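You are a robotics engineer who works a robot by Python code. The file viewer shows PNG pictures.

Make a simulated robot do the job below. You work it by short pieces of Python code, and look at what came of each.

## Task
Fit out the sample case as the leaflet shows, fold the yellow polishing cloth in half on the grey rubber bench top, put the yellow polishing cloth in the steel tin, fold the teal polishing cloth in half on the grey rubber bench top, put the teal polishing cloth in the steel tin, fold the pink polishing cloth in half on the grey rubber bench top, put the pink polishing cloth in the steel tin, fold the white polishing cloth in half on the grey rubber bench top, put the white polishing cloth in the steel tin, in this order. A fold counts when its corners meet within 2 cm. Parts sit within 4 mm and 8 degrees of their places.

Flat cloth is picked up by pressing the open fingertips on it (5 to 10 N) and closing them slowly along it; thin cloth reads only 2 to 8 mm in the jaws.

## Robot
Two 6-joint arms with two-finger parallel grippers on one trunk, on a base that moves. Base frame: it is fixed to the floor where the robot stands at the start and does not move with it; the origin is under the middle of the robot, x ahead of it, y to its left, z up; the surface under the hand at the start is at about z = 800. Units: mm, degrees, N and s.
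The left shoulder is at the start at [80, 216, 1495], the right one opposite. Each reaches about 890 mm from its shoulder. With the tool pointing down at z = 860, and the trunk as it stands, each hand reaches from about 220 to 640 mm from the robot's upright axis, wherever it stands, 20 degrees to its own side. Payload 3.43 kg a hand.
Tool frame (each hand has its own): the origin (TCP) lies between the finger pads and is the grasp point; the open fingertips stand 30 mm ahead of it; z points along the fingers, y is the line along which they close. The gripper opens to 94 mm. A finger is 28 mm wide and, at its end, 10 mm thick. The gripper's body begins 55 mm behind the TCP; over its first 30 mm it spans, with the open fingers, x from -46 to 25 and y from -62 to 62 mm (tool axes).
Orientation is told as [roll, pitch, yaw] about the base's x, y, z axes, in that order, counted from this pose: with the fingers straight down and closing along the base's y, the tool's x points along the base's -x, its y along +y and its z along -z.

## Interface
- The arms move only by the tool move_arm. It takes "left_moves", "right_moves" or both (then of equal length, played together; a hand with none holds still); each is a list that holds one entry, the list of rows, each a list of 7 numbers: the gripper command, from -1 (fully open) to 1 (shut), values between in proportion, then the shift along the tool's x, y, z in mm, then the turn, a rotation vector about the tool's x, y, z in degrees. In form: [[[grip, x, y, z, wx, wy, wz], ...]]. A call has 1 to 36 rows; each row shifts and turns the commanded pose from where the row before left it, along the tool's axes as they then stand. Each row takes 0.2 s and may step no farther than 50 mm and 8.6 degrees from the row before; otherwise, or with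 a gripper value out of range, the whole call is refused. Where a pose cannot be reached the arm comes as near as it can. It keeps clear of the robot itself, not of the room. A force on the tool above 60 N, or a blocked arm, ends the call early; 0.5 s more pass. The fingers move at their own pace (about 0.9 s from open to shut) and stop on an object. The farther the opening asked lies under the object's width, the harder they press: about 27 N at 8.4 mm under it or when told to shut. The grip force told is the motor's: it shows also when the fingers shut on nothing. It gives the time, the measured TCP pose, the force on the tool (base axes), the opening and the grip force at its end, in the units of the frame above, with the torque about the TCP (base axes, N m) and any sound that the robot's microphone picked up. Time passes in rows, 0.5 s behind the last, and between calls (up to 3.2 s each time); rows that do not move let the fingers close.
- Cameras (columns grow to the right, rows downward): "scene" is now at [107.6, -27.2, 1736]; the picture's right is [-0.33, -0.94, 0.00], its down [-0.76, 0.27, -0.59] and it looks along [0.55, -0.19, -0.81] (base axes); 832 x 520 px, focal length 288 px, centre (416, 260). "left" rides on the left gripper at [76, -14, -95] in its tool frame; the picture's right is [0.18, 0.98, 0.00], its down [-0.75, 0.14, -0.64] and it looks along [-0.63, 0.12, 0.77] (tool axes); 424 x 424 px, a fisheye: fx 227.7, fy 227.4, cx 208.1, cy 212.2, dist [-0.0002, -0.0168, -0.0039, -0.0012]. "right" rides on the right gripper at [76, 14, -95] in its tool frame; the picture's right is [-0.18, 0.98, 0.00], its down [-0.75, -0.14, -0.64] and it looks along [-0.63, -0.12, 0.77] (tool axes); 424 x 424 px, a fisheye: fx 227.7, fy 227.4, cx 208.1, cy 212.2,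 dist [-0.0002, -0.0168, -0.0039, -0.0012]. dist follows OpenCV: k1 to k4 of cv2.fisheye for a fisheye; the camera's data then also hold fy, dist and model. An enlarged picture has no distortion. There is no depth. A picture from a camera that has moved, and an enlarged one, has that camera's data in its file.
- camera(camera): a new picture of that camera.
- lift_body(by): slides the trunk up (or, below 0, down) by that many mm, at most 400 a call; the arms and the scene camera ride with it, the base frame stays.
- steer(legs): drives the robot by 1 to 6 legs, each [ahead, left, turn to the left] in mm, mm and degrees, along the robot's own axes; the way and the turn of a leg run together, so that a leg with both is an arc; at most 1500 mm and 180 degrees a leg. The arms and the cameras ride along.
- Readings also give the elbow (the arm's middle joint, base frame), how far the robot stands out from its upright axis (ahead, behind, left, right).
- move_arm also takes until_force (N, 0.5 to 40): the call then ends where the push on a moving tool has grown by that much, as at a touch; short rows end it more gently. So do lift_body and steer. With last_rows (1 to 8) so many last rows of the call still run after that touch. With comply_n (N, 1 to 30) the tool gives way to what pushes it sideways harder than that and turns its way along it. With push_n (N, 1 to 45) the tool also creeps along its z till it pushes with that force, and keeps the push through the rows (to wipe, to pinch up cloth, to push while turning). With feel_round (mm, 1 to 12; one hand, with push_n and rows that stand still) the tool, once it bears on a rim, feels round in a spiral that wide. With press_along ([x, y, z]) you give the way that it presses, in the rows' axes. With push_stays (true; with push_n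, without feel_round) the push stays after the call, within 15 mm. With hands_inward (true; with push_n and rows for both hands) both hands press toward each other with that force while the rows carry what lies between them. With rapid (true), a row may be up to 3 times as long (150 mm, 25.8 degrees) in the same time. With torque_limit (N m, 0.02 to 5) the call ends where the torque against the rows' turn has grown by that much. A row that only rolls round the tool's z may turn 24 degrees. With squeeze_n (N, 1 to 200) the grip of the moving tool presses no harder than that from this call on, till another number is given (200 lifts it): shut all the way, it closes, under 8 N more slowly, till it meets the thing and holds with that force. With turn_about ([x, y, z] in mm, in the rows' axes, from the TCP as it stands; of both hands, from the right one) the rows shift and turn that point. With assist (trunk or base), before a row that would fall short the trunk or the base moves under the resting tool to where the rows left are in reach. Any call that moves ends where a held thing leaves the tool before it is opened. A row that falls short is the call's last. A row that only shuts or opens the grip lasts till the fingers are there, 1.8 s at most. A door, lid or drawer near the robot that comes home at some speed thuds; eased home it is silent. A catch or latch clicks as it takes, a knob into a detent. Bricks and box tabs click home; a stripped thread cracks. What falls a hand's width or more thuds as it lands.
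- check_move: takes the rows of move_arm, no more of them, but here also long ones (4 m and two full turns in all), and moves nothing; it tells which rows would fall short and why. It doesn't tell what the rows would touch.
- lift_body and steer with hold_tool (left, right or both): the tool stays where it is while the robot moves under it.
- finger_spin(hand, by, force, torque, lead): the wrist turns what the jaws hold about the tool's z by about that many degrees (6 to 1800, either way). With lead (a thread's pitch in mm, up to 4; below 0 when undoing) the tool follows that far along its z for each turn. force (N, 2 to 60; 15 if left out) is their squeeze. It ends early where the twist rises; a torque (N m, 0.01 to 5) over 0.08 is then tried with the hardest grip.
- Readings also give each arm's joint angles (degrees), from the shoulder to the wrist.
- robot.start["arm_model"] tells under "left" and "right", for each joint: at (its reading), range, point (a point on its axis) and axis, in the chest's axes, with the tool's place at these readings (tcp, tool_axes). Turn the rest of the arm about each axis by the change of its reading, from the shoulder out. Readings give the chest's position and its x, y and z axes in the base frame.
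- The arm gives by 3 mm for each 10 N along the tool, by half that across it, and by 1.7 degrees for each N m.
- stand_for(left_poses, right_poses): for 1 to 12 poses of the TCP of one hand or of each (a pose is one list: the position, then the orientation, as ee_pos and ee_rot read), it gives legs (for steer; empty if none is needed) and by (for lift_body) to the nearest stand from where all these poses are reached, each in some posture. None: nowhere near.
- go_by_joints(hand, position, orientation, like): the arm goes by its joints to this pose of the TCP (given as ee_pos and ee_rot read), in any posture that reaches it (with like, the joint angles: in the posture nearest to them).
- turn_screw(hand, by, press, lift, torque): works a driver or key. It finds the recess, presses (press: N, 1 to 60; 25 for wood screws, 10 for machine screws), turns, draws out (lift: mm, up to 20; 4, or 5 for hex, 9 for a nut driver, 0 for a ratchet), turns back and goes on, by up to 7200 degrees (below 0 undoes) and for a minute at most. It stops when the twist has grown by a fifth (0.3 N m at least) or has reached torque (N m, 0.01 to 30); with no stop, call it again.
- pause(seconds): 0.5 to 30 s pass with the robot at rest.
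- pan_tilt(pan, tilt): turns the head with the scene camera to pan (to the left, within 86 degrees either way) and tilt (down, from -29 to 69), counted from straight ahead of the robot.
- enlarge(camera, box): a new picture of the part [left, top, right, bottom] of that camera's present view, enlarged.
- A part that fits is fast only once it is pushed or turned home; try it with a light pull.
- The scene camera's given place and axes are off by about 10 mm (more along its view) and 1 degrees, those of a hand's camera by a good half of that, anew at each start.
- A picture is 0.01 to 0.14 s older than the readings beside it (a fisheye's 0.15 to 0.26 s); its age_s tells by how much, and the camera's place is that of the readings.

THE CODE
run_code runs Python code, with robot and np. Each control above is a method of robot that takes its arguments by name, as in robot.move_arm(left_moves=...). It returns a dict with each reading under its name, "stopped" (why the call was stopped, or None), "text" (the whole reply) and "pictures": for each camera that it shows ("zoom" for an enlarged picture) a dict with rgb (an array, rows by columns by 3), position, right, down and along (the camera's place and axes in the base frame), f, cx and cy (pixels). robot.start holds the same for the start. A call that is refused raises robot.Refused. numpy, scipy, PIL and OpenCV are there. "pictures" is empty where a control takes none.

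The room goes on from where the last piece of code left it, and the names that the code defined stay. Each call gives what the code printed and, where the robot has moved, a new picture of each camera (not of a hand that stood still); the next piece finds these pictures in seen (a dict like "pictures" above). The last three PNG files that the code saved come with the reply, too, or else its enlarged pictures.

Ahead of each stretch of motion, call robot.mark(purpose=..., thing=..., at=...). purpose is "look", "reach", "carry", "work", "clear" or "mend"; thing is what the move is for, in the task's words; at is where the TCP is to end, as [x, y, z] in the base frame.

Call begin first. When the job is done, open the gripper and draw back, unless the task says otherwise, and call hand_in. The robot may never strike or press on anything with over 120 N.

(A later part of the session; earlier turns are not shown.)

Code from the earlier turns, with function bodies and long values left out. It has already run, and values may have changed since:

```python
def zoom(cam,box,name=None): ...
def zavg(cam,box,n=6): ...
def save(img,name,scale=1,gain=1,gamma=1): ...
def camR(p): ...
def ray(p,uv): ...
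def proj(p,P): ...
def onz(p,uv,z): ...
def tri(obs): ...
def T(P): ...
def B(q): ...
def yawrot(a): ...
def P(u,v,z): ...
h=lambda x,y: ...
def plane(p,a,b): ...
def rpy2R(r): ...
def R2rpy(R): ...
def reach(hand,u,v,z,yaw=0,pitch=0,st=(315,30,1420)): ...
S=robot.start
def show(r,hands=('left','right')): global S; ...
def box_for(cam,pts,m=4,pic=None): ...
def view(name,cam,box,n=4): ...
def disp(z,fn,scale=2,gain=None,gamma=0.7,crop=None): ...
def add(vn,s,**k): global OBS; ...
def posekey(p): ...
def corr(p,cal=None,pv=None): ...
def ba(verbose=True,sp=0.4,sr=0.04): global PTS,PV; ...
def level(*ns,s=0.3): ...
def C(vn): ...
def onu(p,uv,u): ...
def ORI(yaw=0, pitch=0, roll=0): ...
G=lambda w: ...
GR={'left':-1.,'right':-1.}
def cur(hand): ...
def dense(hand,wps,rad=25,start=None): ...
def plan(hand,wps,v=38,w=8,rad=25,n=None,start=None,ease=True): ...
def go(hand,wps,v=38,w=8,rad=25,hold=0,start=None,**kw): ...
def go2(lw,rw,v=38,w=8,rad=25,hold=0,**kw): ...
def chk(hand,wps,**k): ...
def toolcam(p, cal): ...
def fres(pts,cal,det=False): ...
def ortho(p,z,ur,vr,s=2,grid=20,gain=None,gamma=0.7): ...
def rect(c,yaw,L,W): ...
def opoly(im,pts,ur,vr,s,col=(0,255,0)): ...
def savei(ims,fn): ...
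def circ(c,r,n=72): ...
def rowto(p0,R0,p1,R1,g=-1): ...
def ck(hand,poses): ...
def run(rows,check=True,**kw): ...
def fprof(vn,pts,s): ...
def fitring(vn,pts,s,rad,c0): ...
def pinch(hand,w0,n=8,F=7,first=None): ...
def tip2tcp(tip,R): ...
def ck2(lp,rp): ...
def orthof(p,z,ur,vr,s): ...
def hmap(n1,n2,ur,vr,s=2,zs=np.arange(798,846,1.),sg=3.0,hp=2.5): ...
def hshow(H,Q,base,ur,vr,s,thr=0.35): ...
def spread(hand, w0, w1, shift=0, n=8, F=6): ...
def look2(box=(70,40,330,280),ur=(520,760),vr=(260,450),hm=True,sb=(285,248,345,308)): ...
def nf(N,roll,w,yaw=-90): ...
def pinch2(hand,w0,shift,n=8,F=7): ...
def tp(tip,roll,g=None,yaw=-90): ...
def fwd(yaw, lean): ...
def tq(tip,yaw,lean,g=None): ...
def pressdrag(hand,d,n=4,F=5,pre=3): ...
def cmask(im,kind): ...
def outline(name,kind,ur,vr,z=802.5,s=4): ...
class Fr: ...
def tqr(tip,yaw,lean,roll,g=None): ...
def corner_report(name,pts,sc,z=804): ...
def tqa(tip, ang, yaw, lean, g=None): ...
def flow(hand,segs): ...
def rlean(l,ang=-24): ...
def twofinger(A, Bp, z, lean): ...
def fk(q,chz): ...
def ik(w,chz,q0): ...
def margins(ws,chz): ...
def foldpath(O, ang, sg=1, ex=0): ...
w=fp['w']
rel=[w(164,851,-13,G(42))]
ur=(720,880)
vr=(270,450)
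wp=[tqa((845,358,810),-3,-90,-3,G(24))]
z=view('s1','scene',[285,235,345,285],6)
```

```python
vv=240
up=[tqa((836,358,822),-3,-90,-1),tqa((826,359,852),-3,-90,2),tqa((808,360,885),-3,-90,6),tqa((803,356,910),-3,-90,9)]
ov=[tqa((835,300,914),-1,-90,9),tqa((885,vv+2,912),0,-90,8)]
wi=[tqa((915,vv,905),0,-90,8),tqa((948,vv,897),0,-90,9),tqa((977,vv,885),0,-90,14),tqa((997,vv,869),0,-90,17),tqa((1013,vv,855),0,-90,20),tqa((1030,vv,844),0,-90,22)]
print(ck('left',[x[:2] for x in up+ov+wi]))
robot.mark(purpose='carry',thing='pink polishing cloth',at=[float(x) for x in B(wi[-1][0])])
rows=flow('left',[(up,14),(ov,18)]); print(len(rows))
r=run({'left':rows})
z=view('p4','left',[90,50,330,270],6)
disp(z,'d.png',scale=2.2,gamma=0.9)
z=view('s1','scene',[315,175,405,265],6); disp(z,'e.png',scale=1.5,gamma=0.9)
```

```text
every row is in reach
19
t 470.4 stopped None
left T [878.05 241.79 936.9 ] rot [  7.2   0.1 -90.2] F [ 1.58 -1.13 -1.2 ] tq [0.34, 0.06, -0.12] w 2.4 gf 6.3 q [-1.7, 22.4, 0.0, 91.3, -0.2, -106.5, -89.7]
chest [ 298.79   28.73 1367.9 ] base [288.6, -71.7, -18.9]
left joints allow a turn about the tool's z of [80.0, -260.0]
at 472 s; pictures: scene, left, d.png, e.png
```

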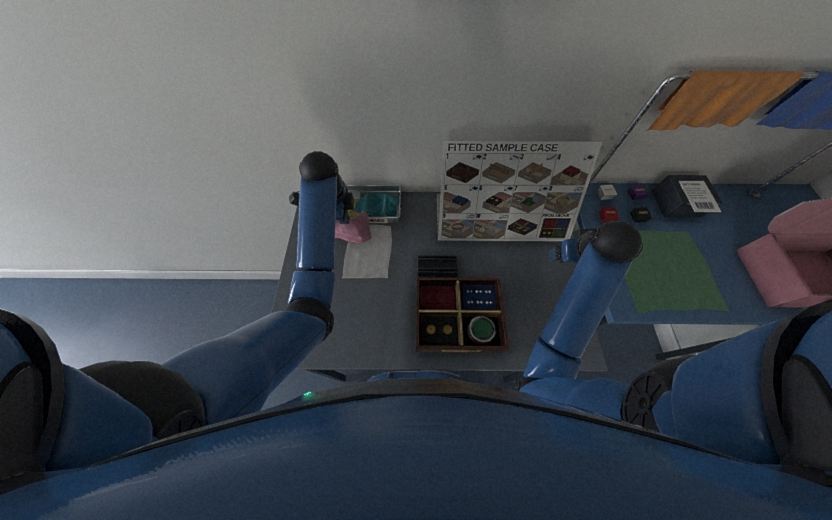

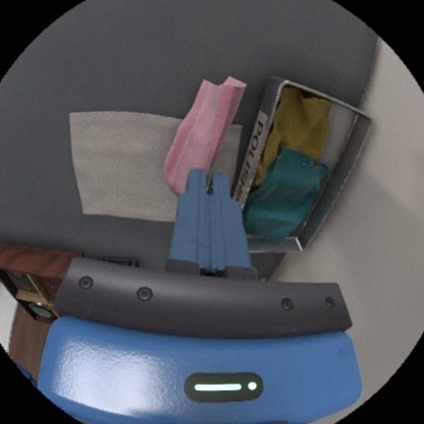

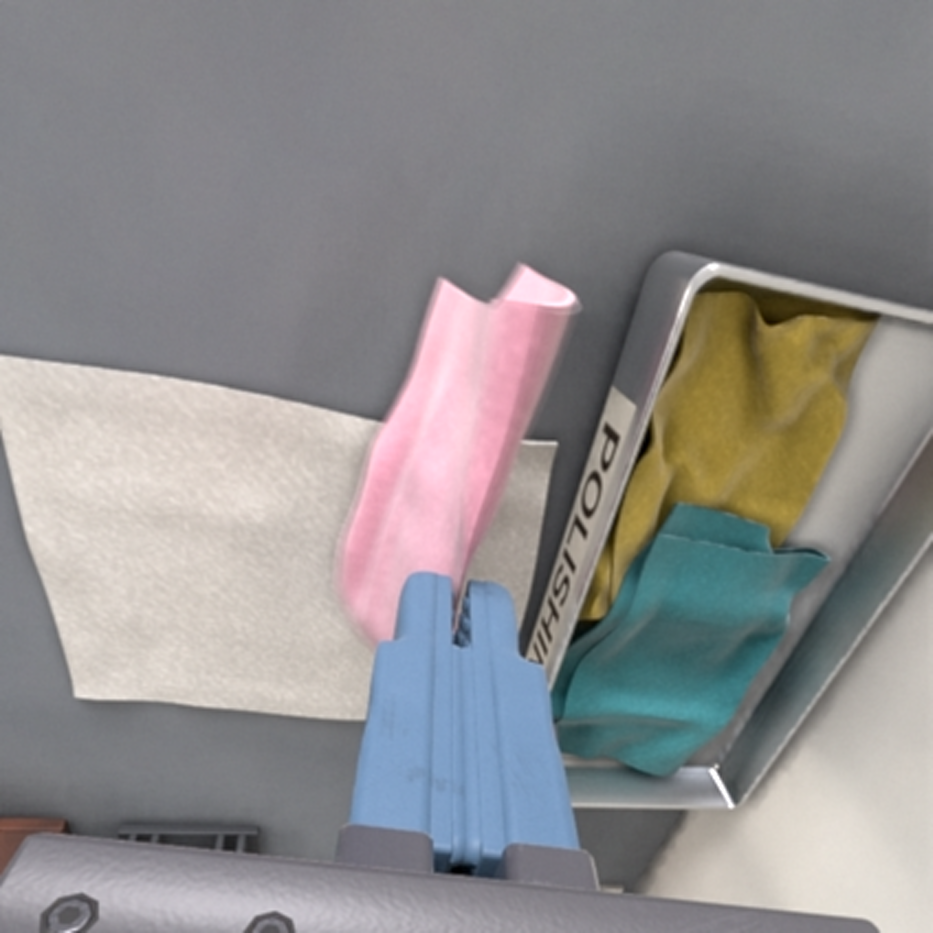

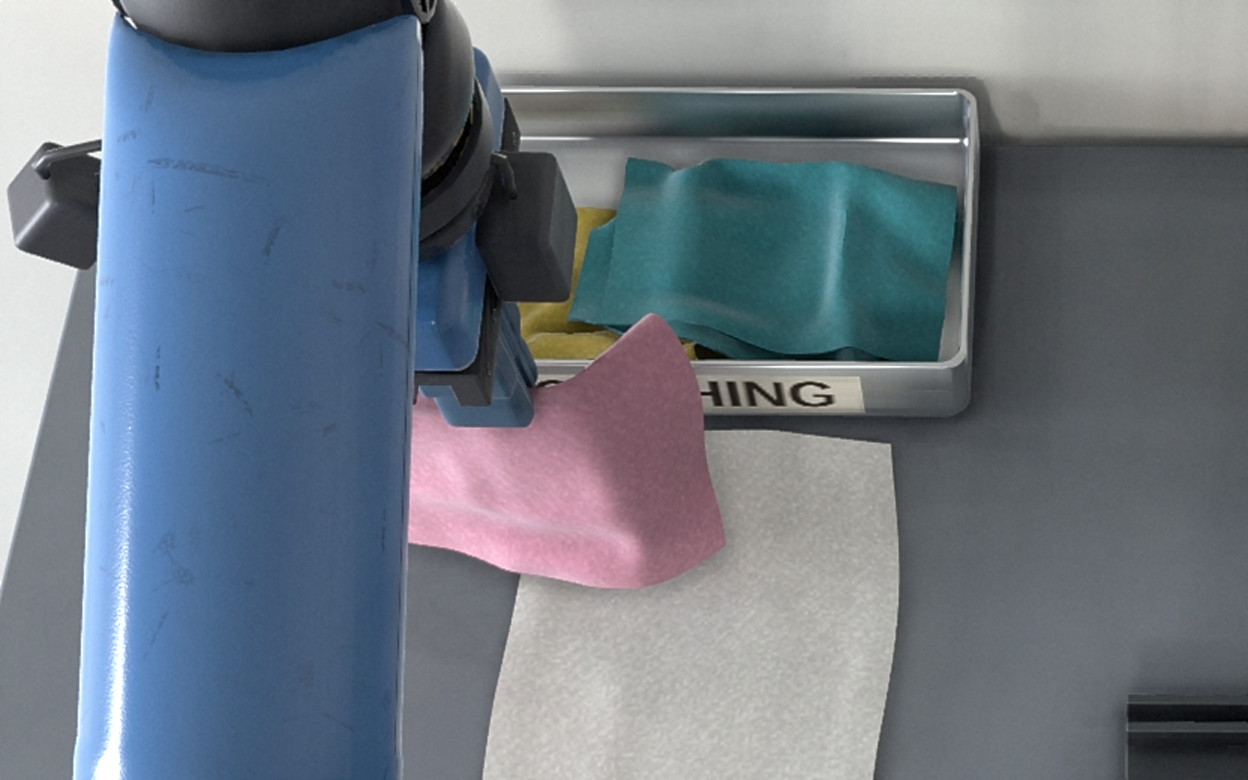

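```python
r=go('left',wi,v=11,rad=15)
z=view('p5','left',[60,30,320,270],6)
disp(z,'d.png',scale=2.4,gamma=0.9)
z=view('s1','scene',[322,175,407,230],6); disp(z,'e.png',scale=1.5,gamma=0.9)
ur=(930,1090); vr=(140,330)
savei([ortho(C('p5'),824,ur,vr,4)],'o.png')
```

```text
t 475.1 stopped None
left T [1018.77  240.55  872.6 ] rot [ 22.   -0.1 -89.9] F [ 0.39 -0.5  -0.3 ] tq [0.07, -0.16, 0.03] w 2.4 gf 6.5 q [-1.6, 37.6, 0.0, 51.8, -0.1, -67.4, -89.3]
chest [ 298.89   28.76 1367.9 ] base [288.6, -71.7, -18.9]
left joints allow a turn about the tool's z of [80.0, -260.0]
at 475 s; pictures: scene, left, d.png, e.png, o.png
```

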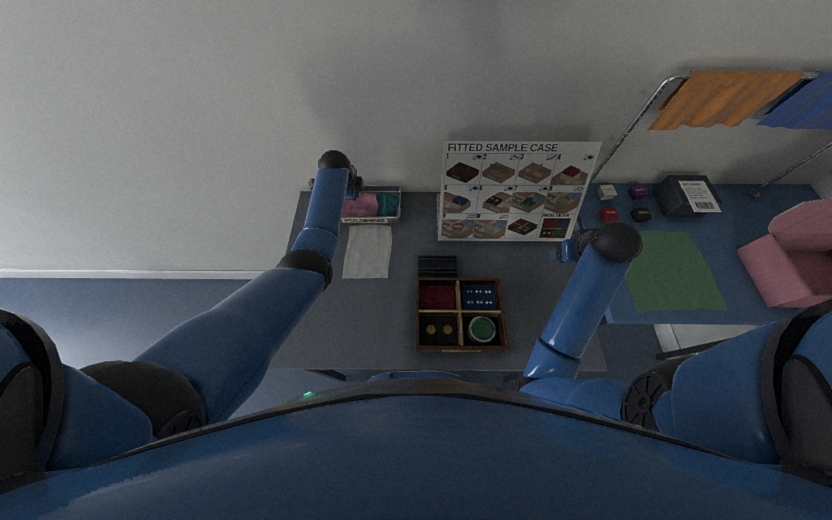

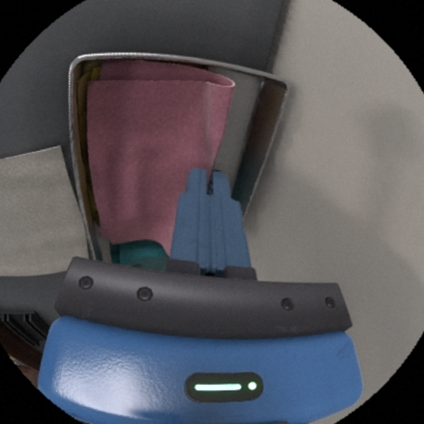

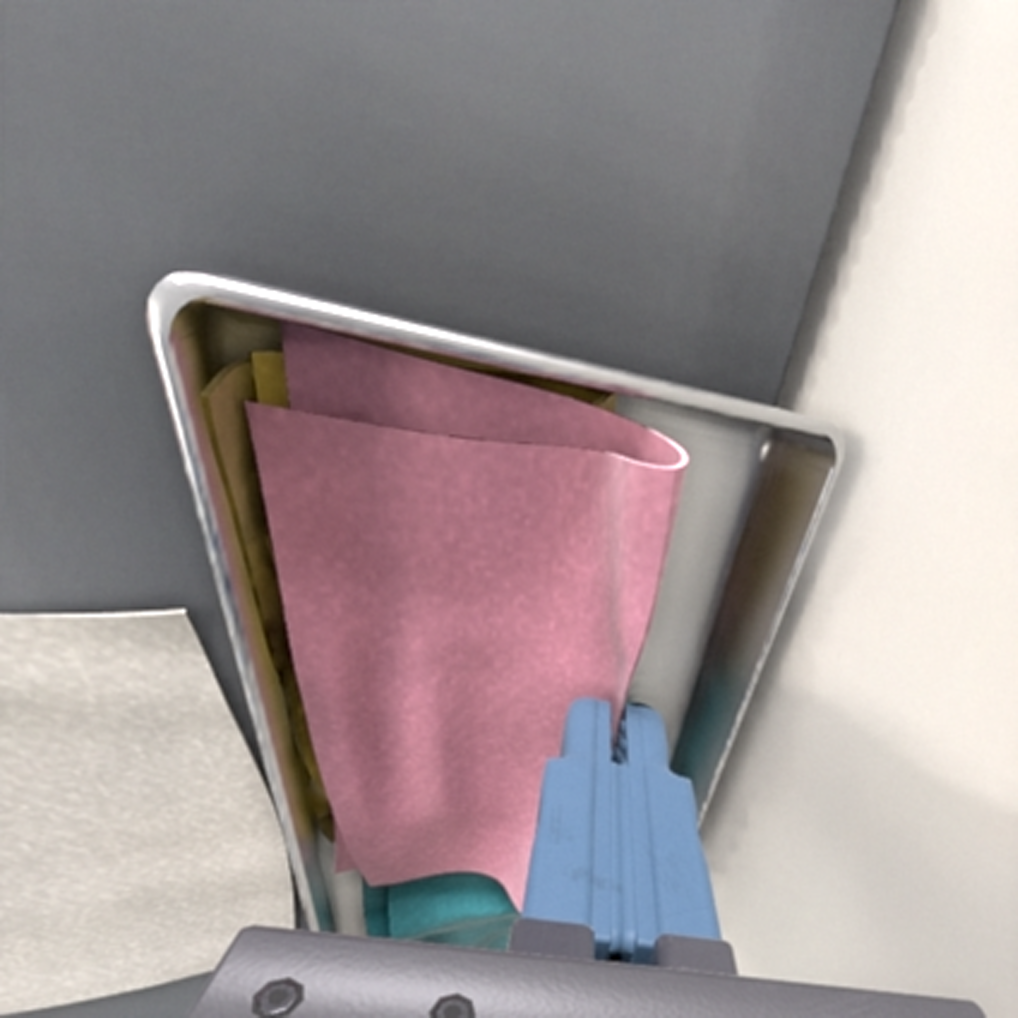

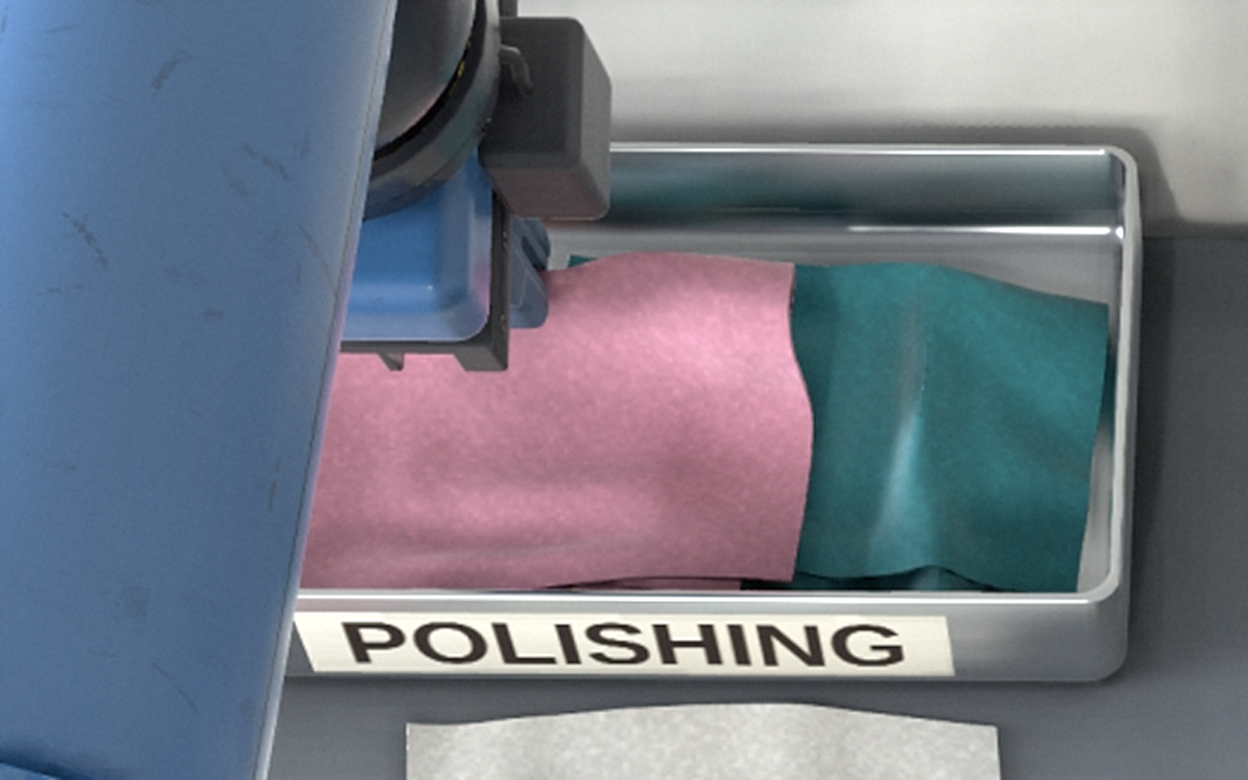

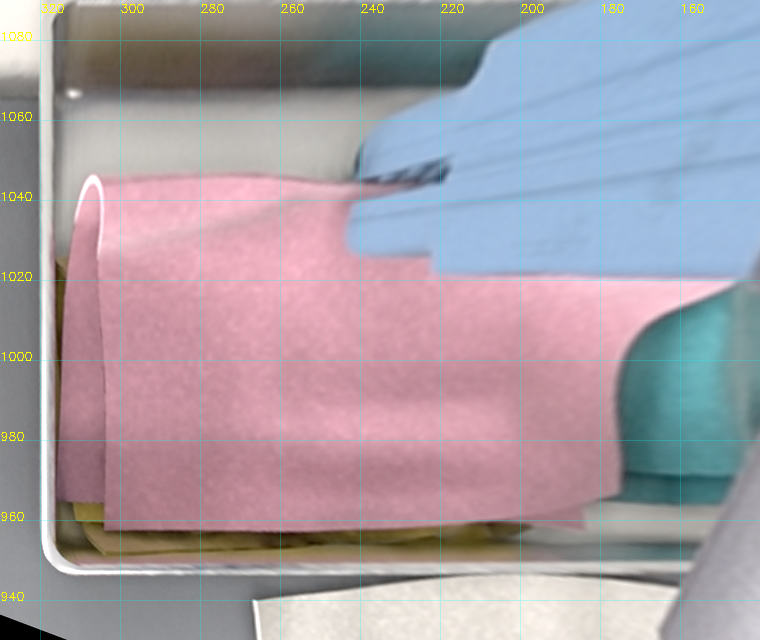

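```python
wp=[tqa((1034,vv,835),0,-90,22),tqa((1043,vv,840),0,-90,23,G(24))]
wp2=[tqa((1040,vv,856),0,-90,22,G(24)),tqa((1005,vv-8,876),0,-90,18,G(36))]
print(ck('left',[(x[0],x[1]) for x in wp+wp2]))
robot.mark(purpose='clear',thing='pink polishing cloth',at=[float(x) for x in B(wp2[-1][0])])
rows=plan('left',wp,v=7,rad=2); rows+=[[G(24),0,0,0,0,0,0]]*2
GR['left']=G(24)
rows+=plan('left',wp2,v=14,rad=8,start=(B(wp[-1][0]),wp[-1][1]))
r=run({'left':rows})
z=view('p6','left',[60,30,320,270],6)
disp(z,'d.png',scale=2.4,gamma=0.9)
z=view('s1','scene',[322,175,407,230],6); disp(z,'e.png',scale=1.5,gamma=0.9)
savei([ortho(C('p6'),824,ur,vr,4),ortho(C('s1'),824,ur,(80,270),4)],'o.png')
```

```text
every row is in reach
t 477.6 stopped None
left T [995.24 232.09 904.3 ] rot [ 18.3  -0.1 -89.9] F [ 0.84 -1.72 -1.6 ] tq [0.27, -0.11, 0.09] w 34.4 gf 0.1 q [-2.5, 34.8, 0.0, 63.2, -0.3, -79.7, -88.5]
chest [ 298.57   28.75 1367.9 ] base [288.6, -71.7, -18.9]
left joints allow a turn about the tool's z of [80.0, -260.0]
at 478 s; pictures: scene, left, d.png, e.png, o.png
```

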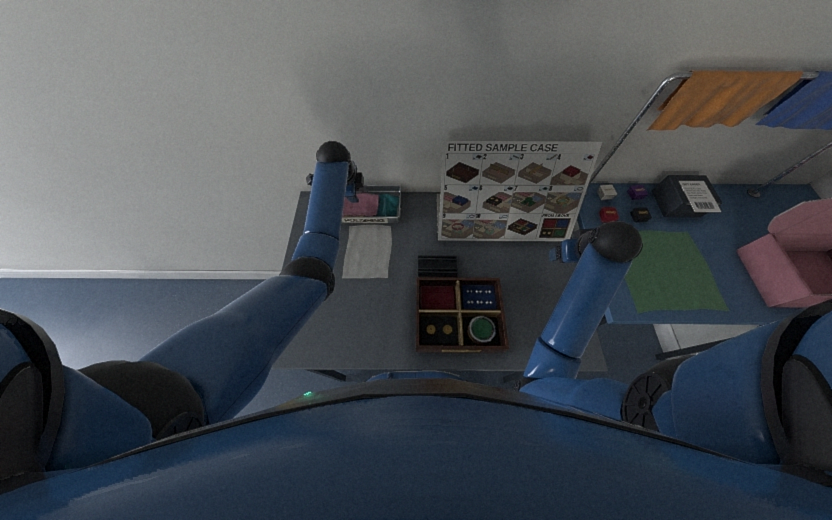

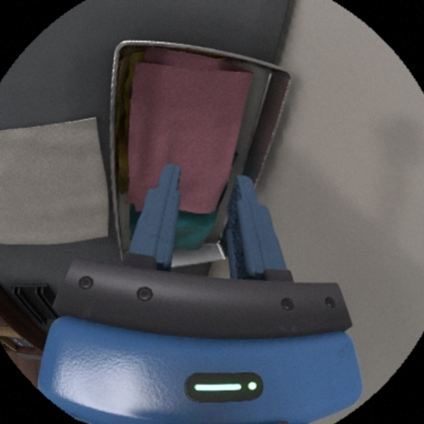

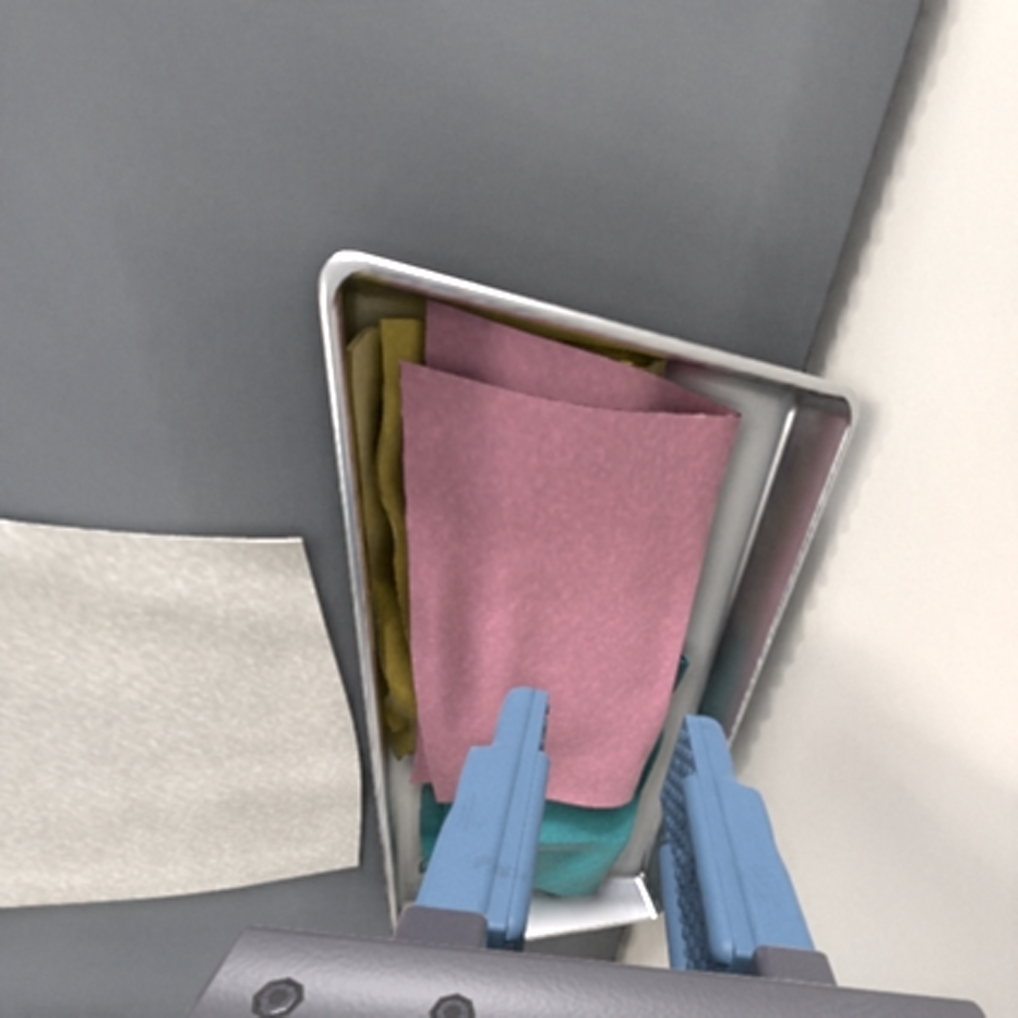

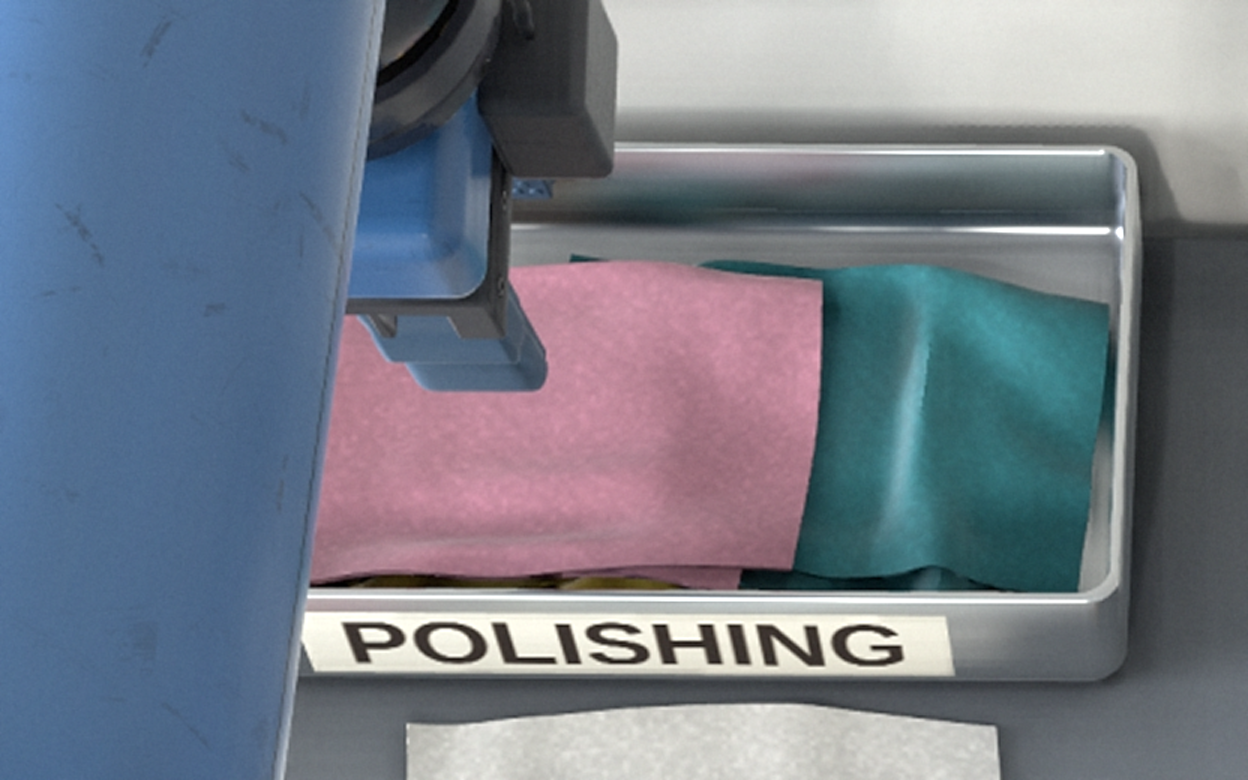

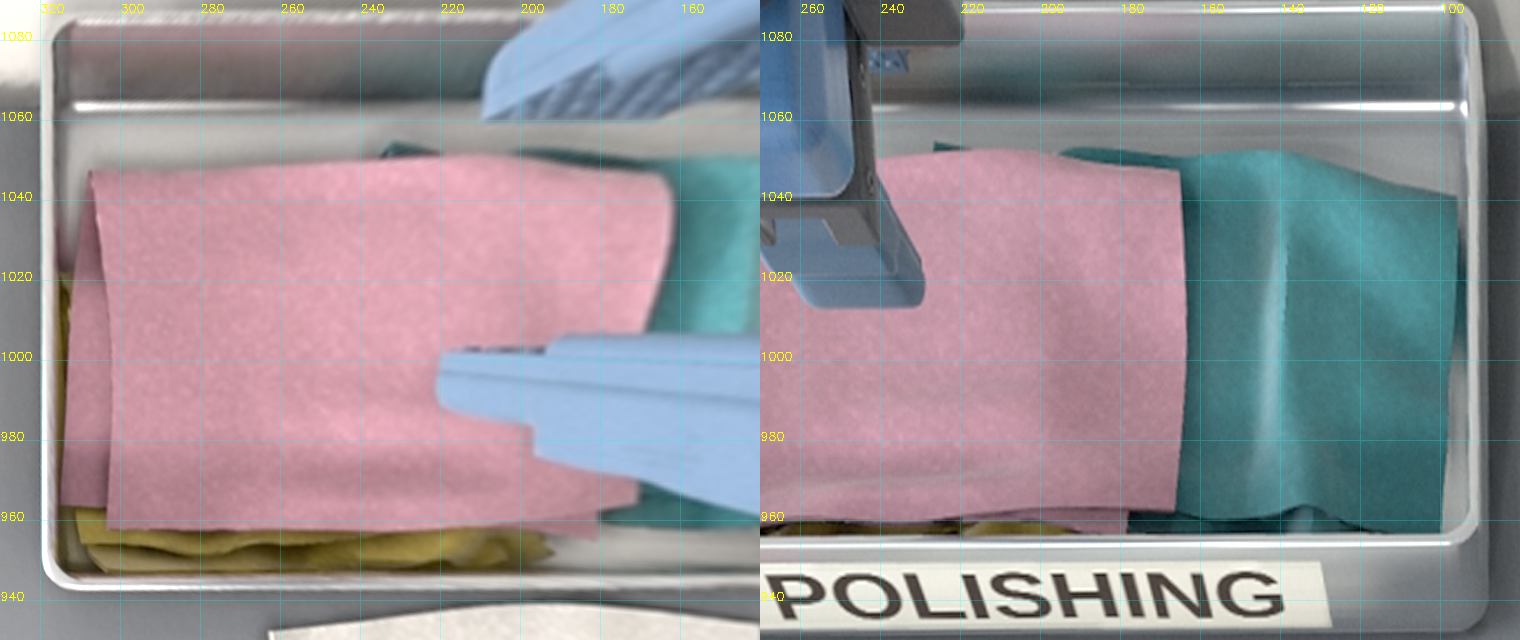

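```python
fp=foldpath((746.3,187.5),0.2,1,-3); w=fp['w']
wp=[tq((900,215,872),-90,10,G(36)),w(30,878,0,G(36)),w(24,850,0,G(36))]
print(ck('left',[x[:2] for x in wp+fp['app'][1:]+fp['arc']+fp['rel']+fp['up']]))
robot.mark(purpose='reach',thing='white polishing cloth',at=[float(x) for x in B(fp['app'][1][0])])
r=go('left',wp,v=34,rad=18)
z=view('w1','left',[110,20,400,290],4)
disp(z,'d.png',scale=2.2,gamma=0.9)
z=view('s1','scene',[322,175,407,290],6); disp(z,'e.png',scale=1.5,gamma=0.9)
savei([ortho(C('w1'),802,(730,960),(100,280),4),ortho(C('s1'),802,(730,960),(100,280),4)],'o.png')
```

```text
every row is in reach
t 479.8 stopped None
left T [770.44 188.37 850.4 ] rot [ -0.3   0.1 -89.8] F [ 2.  -1.4 -0.1] tq [0.31, 0.18, 0.05] w 34.4 gf 0.1 q [-9.4, 7.6, 0.0, 96.7, -0.1, -104.5, -81.5]
chest [ 298.85   28.85 1367.9 ] base [288.6, -71.6, -18.9]
left joints allow a turn about the tool's z of [90.0, -250.0]
at 480 s; pictures: scene, left, d.png, e.png, o.png
```

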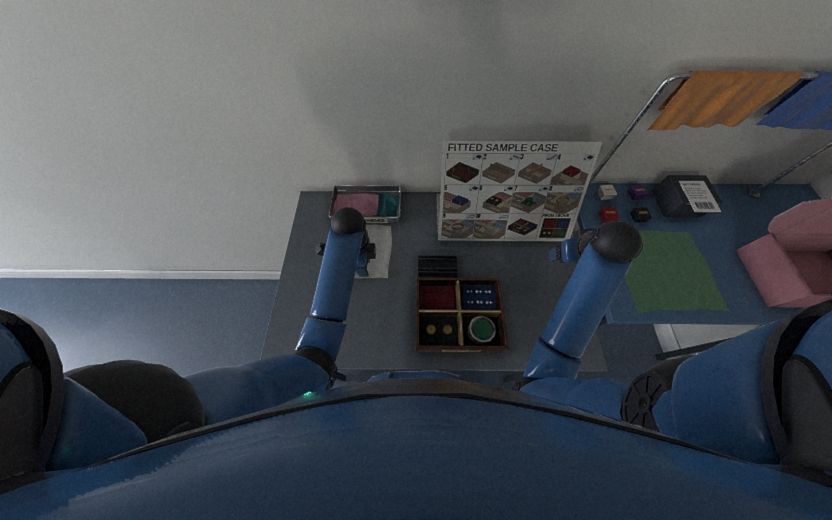

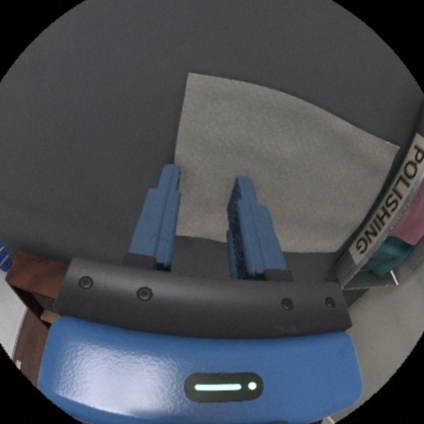

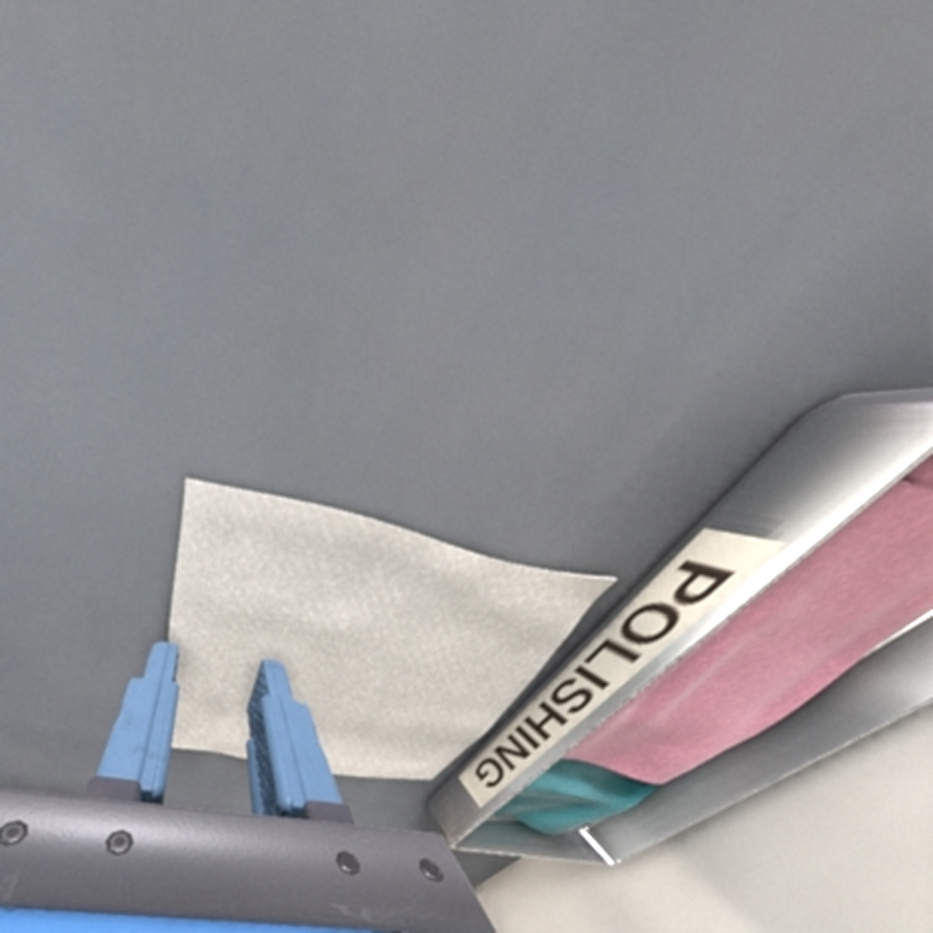

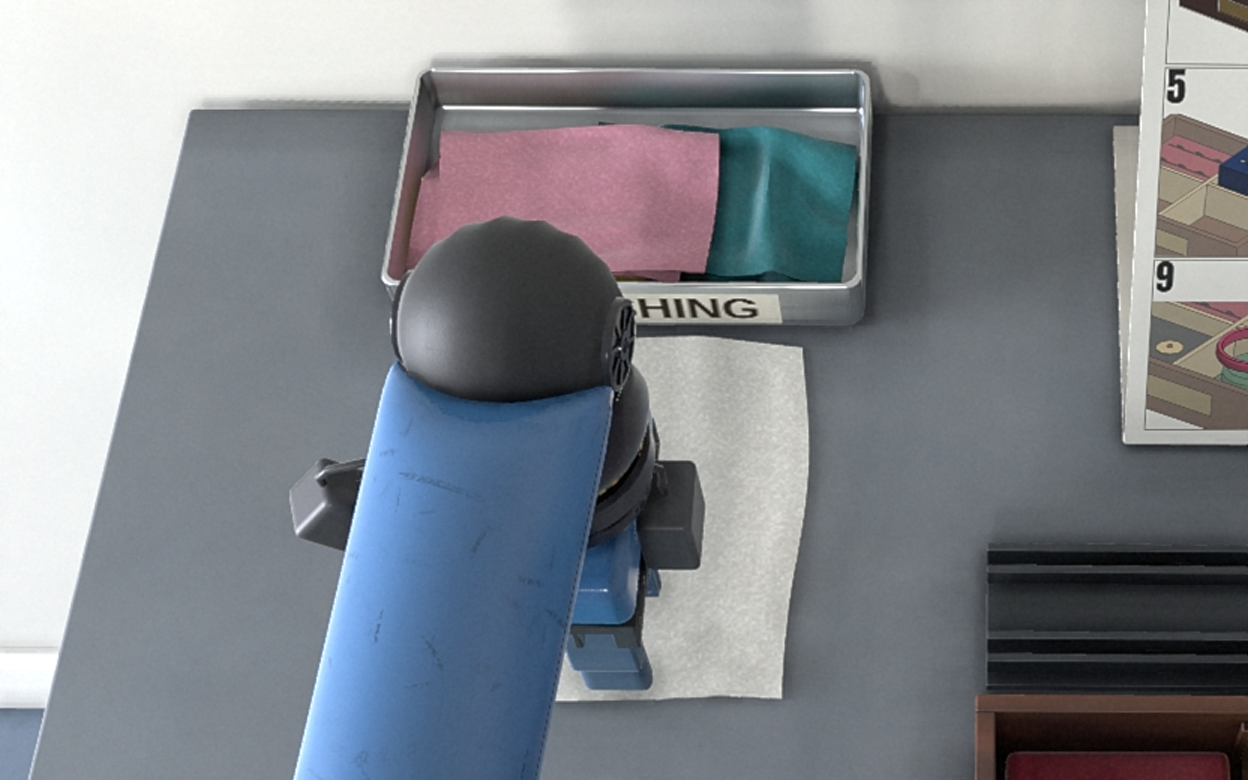

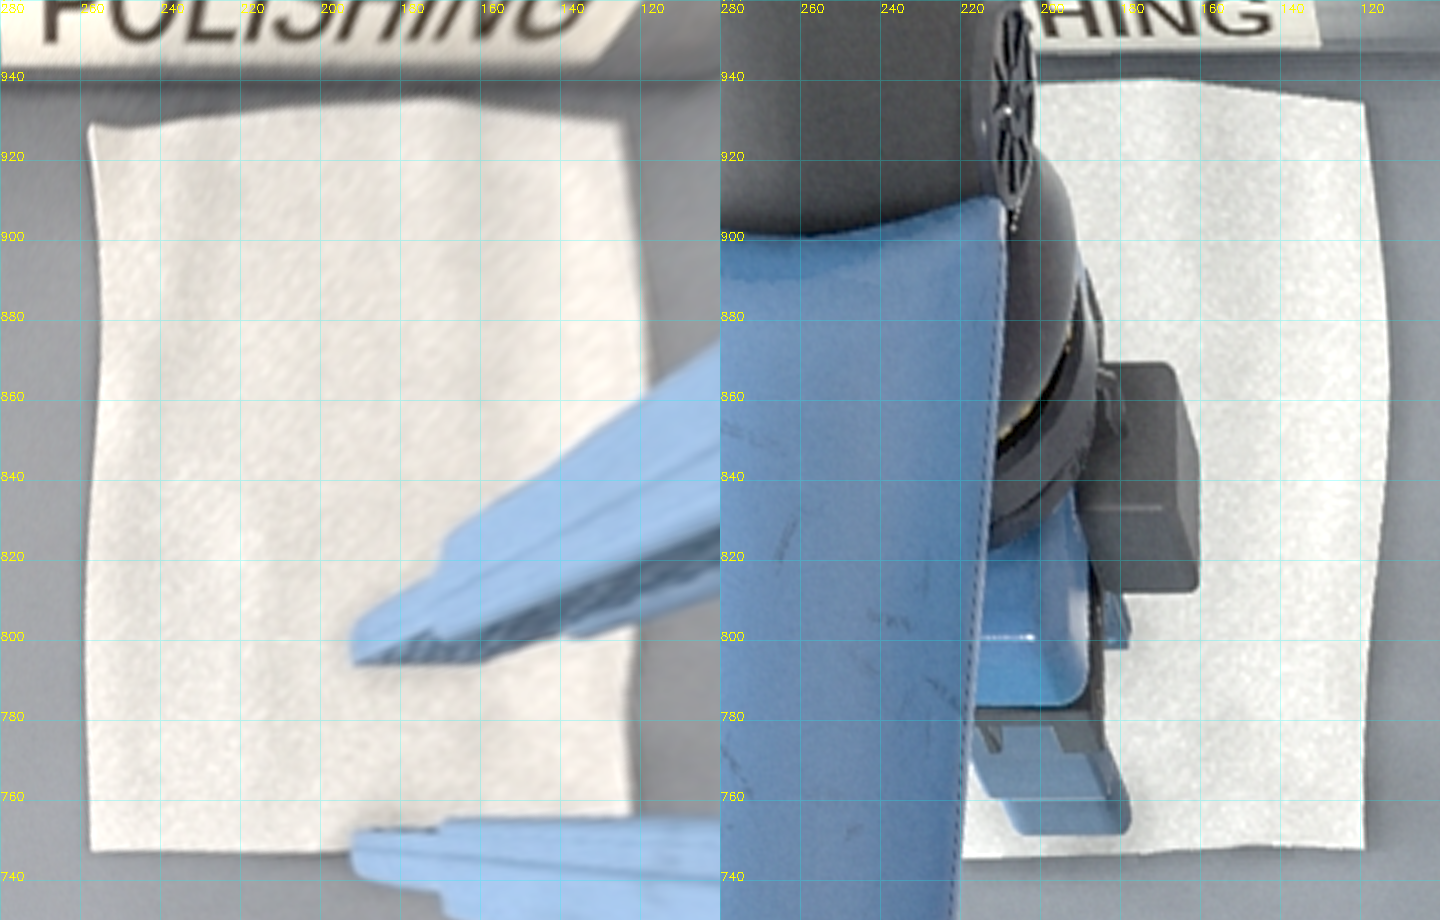

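```python
def wl(s,z,roll=0,g=None,lat=0):
    p_,R_,g_=w(s,z,roll,g); return (p_+np.array([0,lat,0]),R_,g_)
arc=[wl(30,860),wl(54,886,-3,lat=-1),wl(92,896,-6,lat=-2.5),wl(130,879,-11,lat=-4),wl(150,850,-18,lat=-5)]
r=go('left',[w(24,837,0,G(36))],v=14)
r=pinch2('left',36,1.5,n=9,F=7)
z=view('w1','left',[110,20,400,290],4)
savei([ortho(C('w1'),802,(730,960),(100,280),4)],'o.png')
assert S['left_gripper_width']>0.6
robot.mark(purpose='work',thing='white polishing cloth',at=[float(x) for x in B(arc[-1][0])])
r=go('left',arc,v=12,rad=25)
z=view('w2','left',[60,40,320,280],4)
disp(z,'d.png',scale=2.2,gamma=0.9)
z=view('s1','scene',[332,205,407,270],6); disp(z,'e.png',scale=1.5,gamma=0.9)
```

```text
t 480.5 stopped None
left T [769.49 187.17 837.2 ] rot [  0.2   0.1 -89.8] F [ 1.17  1.17 -0.2 ] tq [-0.15, 0.15, 0.08] w 34.4 gf 0.0 q [-9.6, 6.9, 0.0, 95.0, -0.1, -101.8, -81.3]
chest [ 298.67   28.79 1367.9 ] base [288.6, -71.7, -18.9]
left joints allow a turn about the tool's z of [90.0, -250.0]
t 483.6 stopped None
left T [770.13 186.87 831.6 ] rot [  0.    0.1 -89.9] F [-2.74 -0.36  8.2 ] tq [0.1, 0.25, 0.12] w 6.9 gf 17.3 q [-9.6, 7.3, 0.0, 93.5, -0.1, -100.9, -81.4]
chest [ 297.21   28.68 1368.  ] base [288.5, -71.6, -18.9]
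left joints allow a turn about the tool's z of [90.0, -250.0]
t 487.4 stopped None
left T [898.06 183.63 847.  ] rot [-17.8  -0.1 -89.8] F [ 2.65 -0.85  0.5 ] tq [0.05, 0.05, 0.03] w 6.7 gf 16.9 q [-7.2, 46.0, 0.0, 32.2, 2.0, -96.0, -83.9]
chest [ 298.35   28.78 1367.9 ] base [288.6, -71.6, -18.9]
left joints allow a turn about the tool's z of [80.0, -250.0]
at 488 s; pictures: scene, left, o.png, d.png, e.png
```

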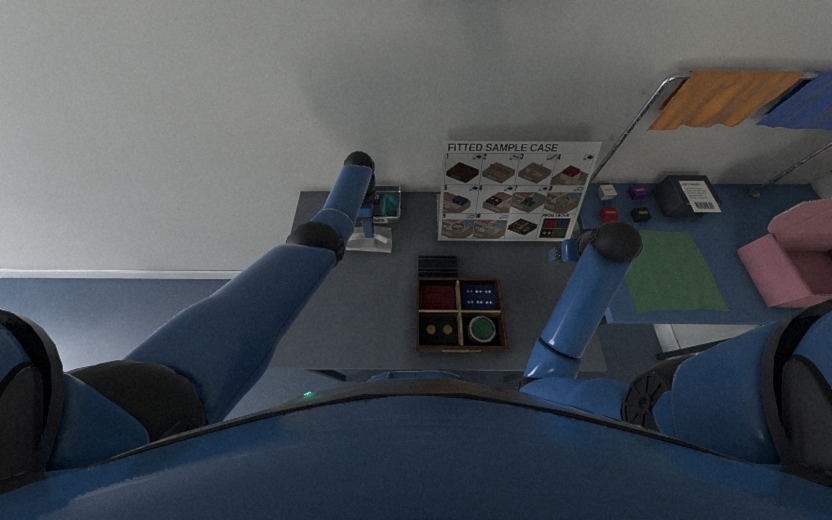

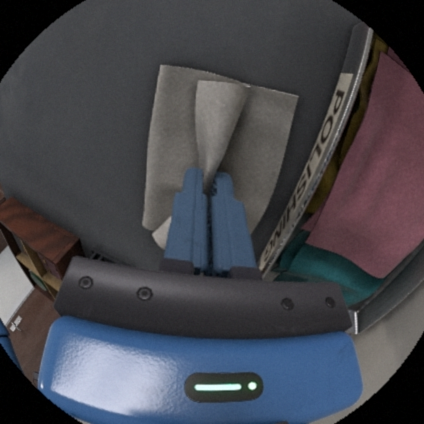

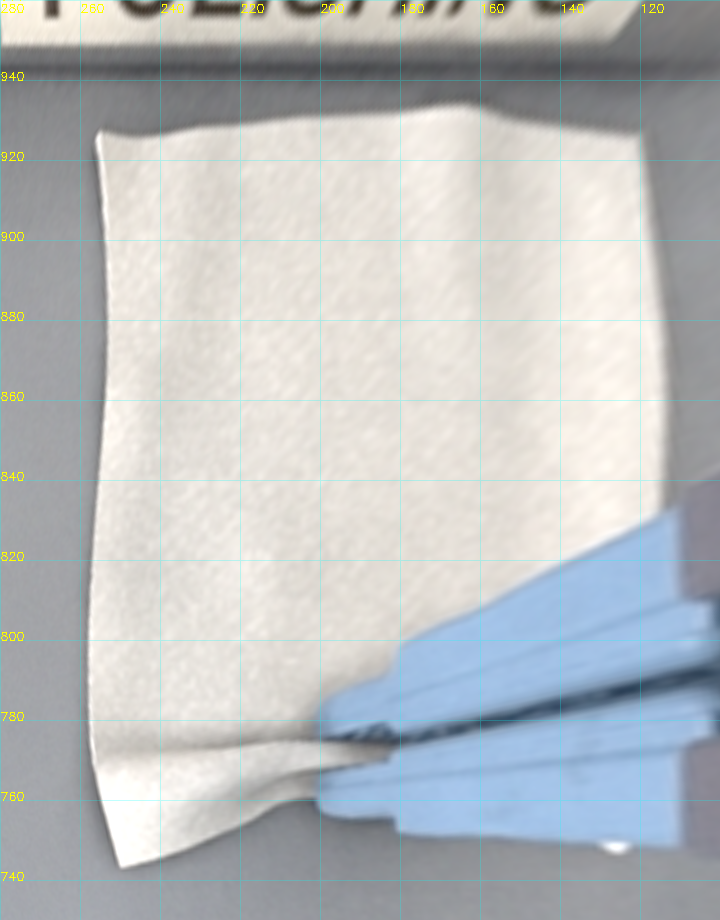

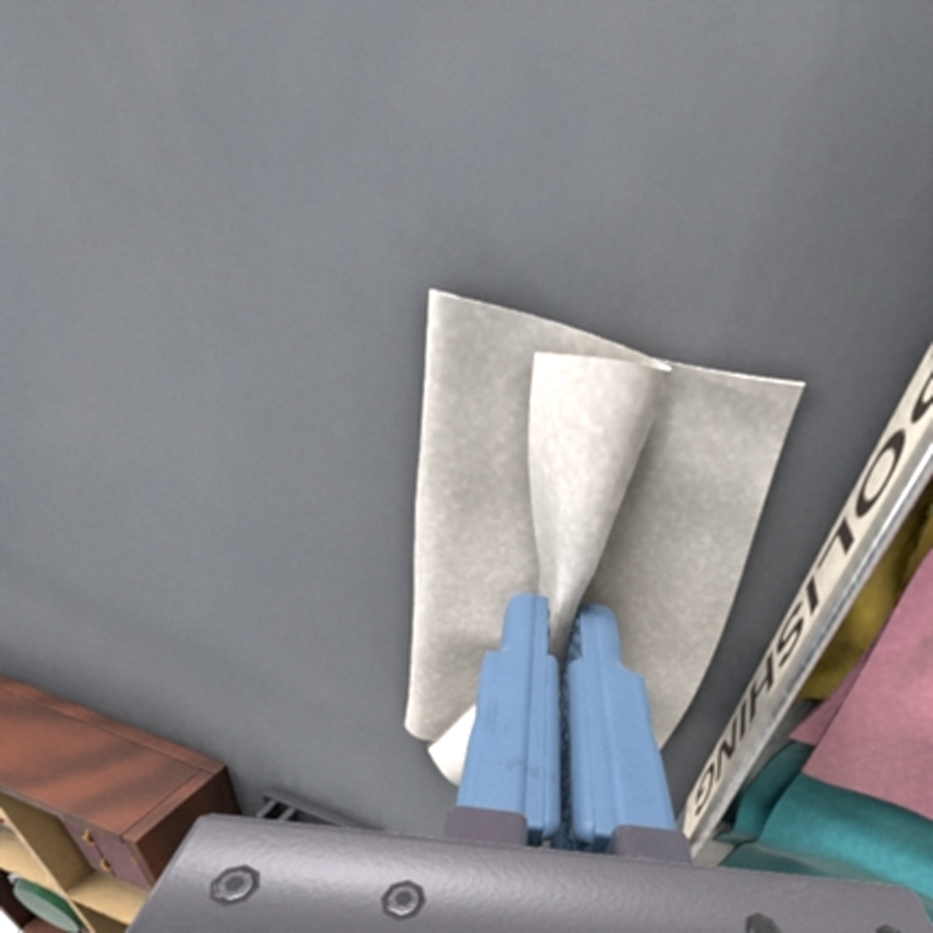

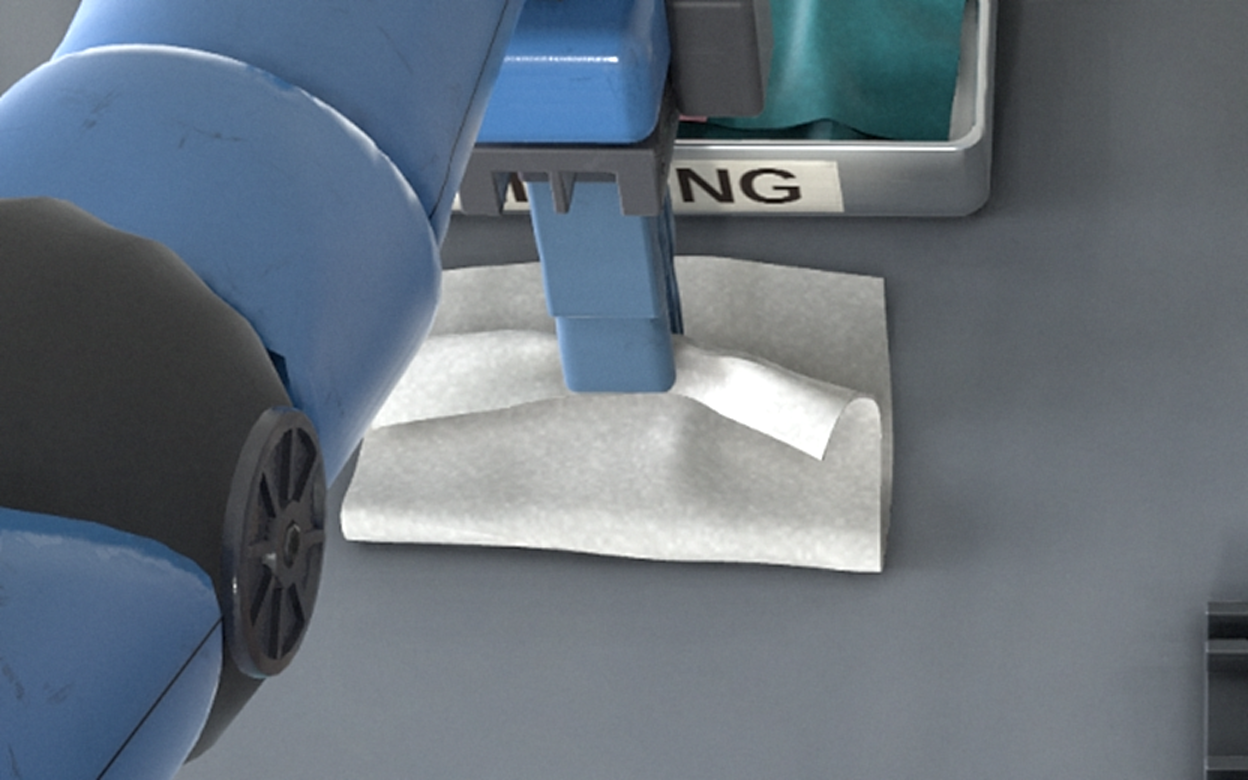

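```python
r=go('left',[wl(151,851,-13,G(42),lat=-5)],v=10,hold=4)
z=view('w2','left',[90,40,350,280],4)
disp(z,'d.png',scale=2.2,gamma=0.9)
z=view('s1','scene',[332,205,407,270],6); disp(z,'e.png',scale=1.5,gamma=0.9)
ur=(800,960); vr=(90,280)
savei([ortho(C('w2'),804,ur,vr,4),ortho(C('s1'),804,ur,vr,4)],'o.png')
```

```text
t 489.0 stopped None
left T [896.89 182.46 851.1 ] rot [-13.3   0.  -89.8] F [ 1.88  0.68 -2.5 ] tq [0.04, 0.25, 0.0] w 41.7 gf 0.1 q [-7.5, 39.6, 0.0, 46.0, 1.5, -98.8, -83.4]
chest [ 298.57   28.75 1367.9 ] base [288.6, -71.7, -18.9]
left_mean force [2.1, 0.19, -2.58]
right_mean force [-0.54, -1.07, -0.04]
left joints allow a turn about the tool's z of [80.0, -250.0]
at 489 s; pictures: scene, left, d.png, e.png, o.png
```

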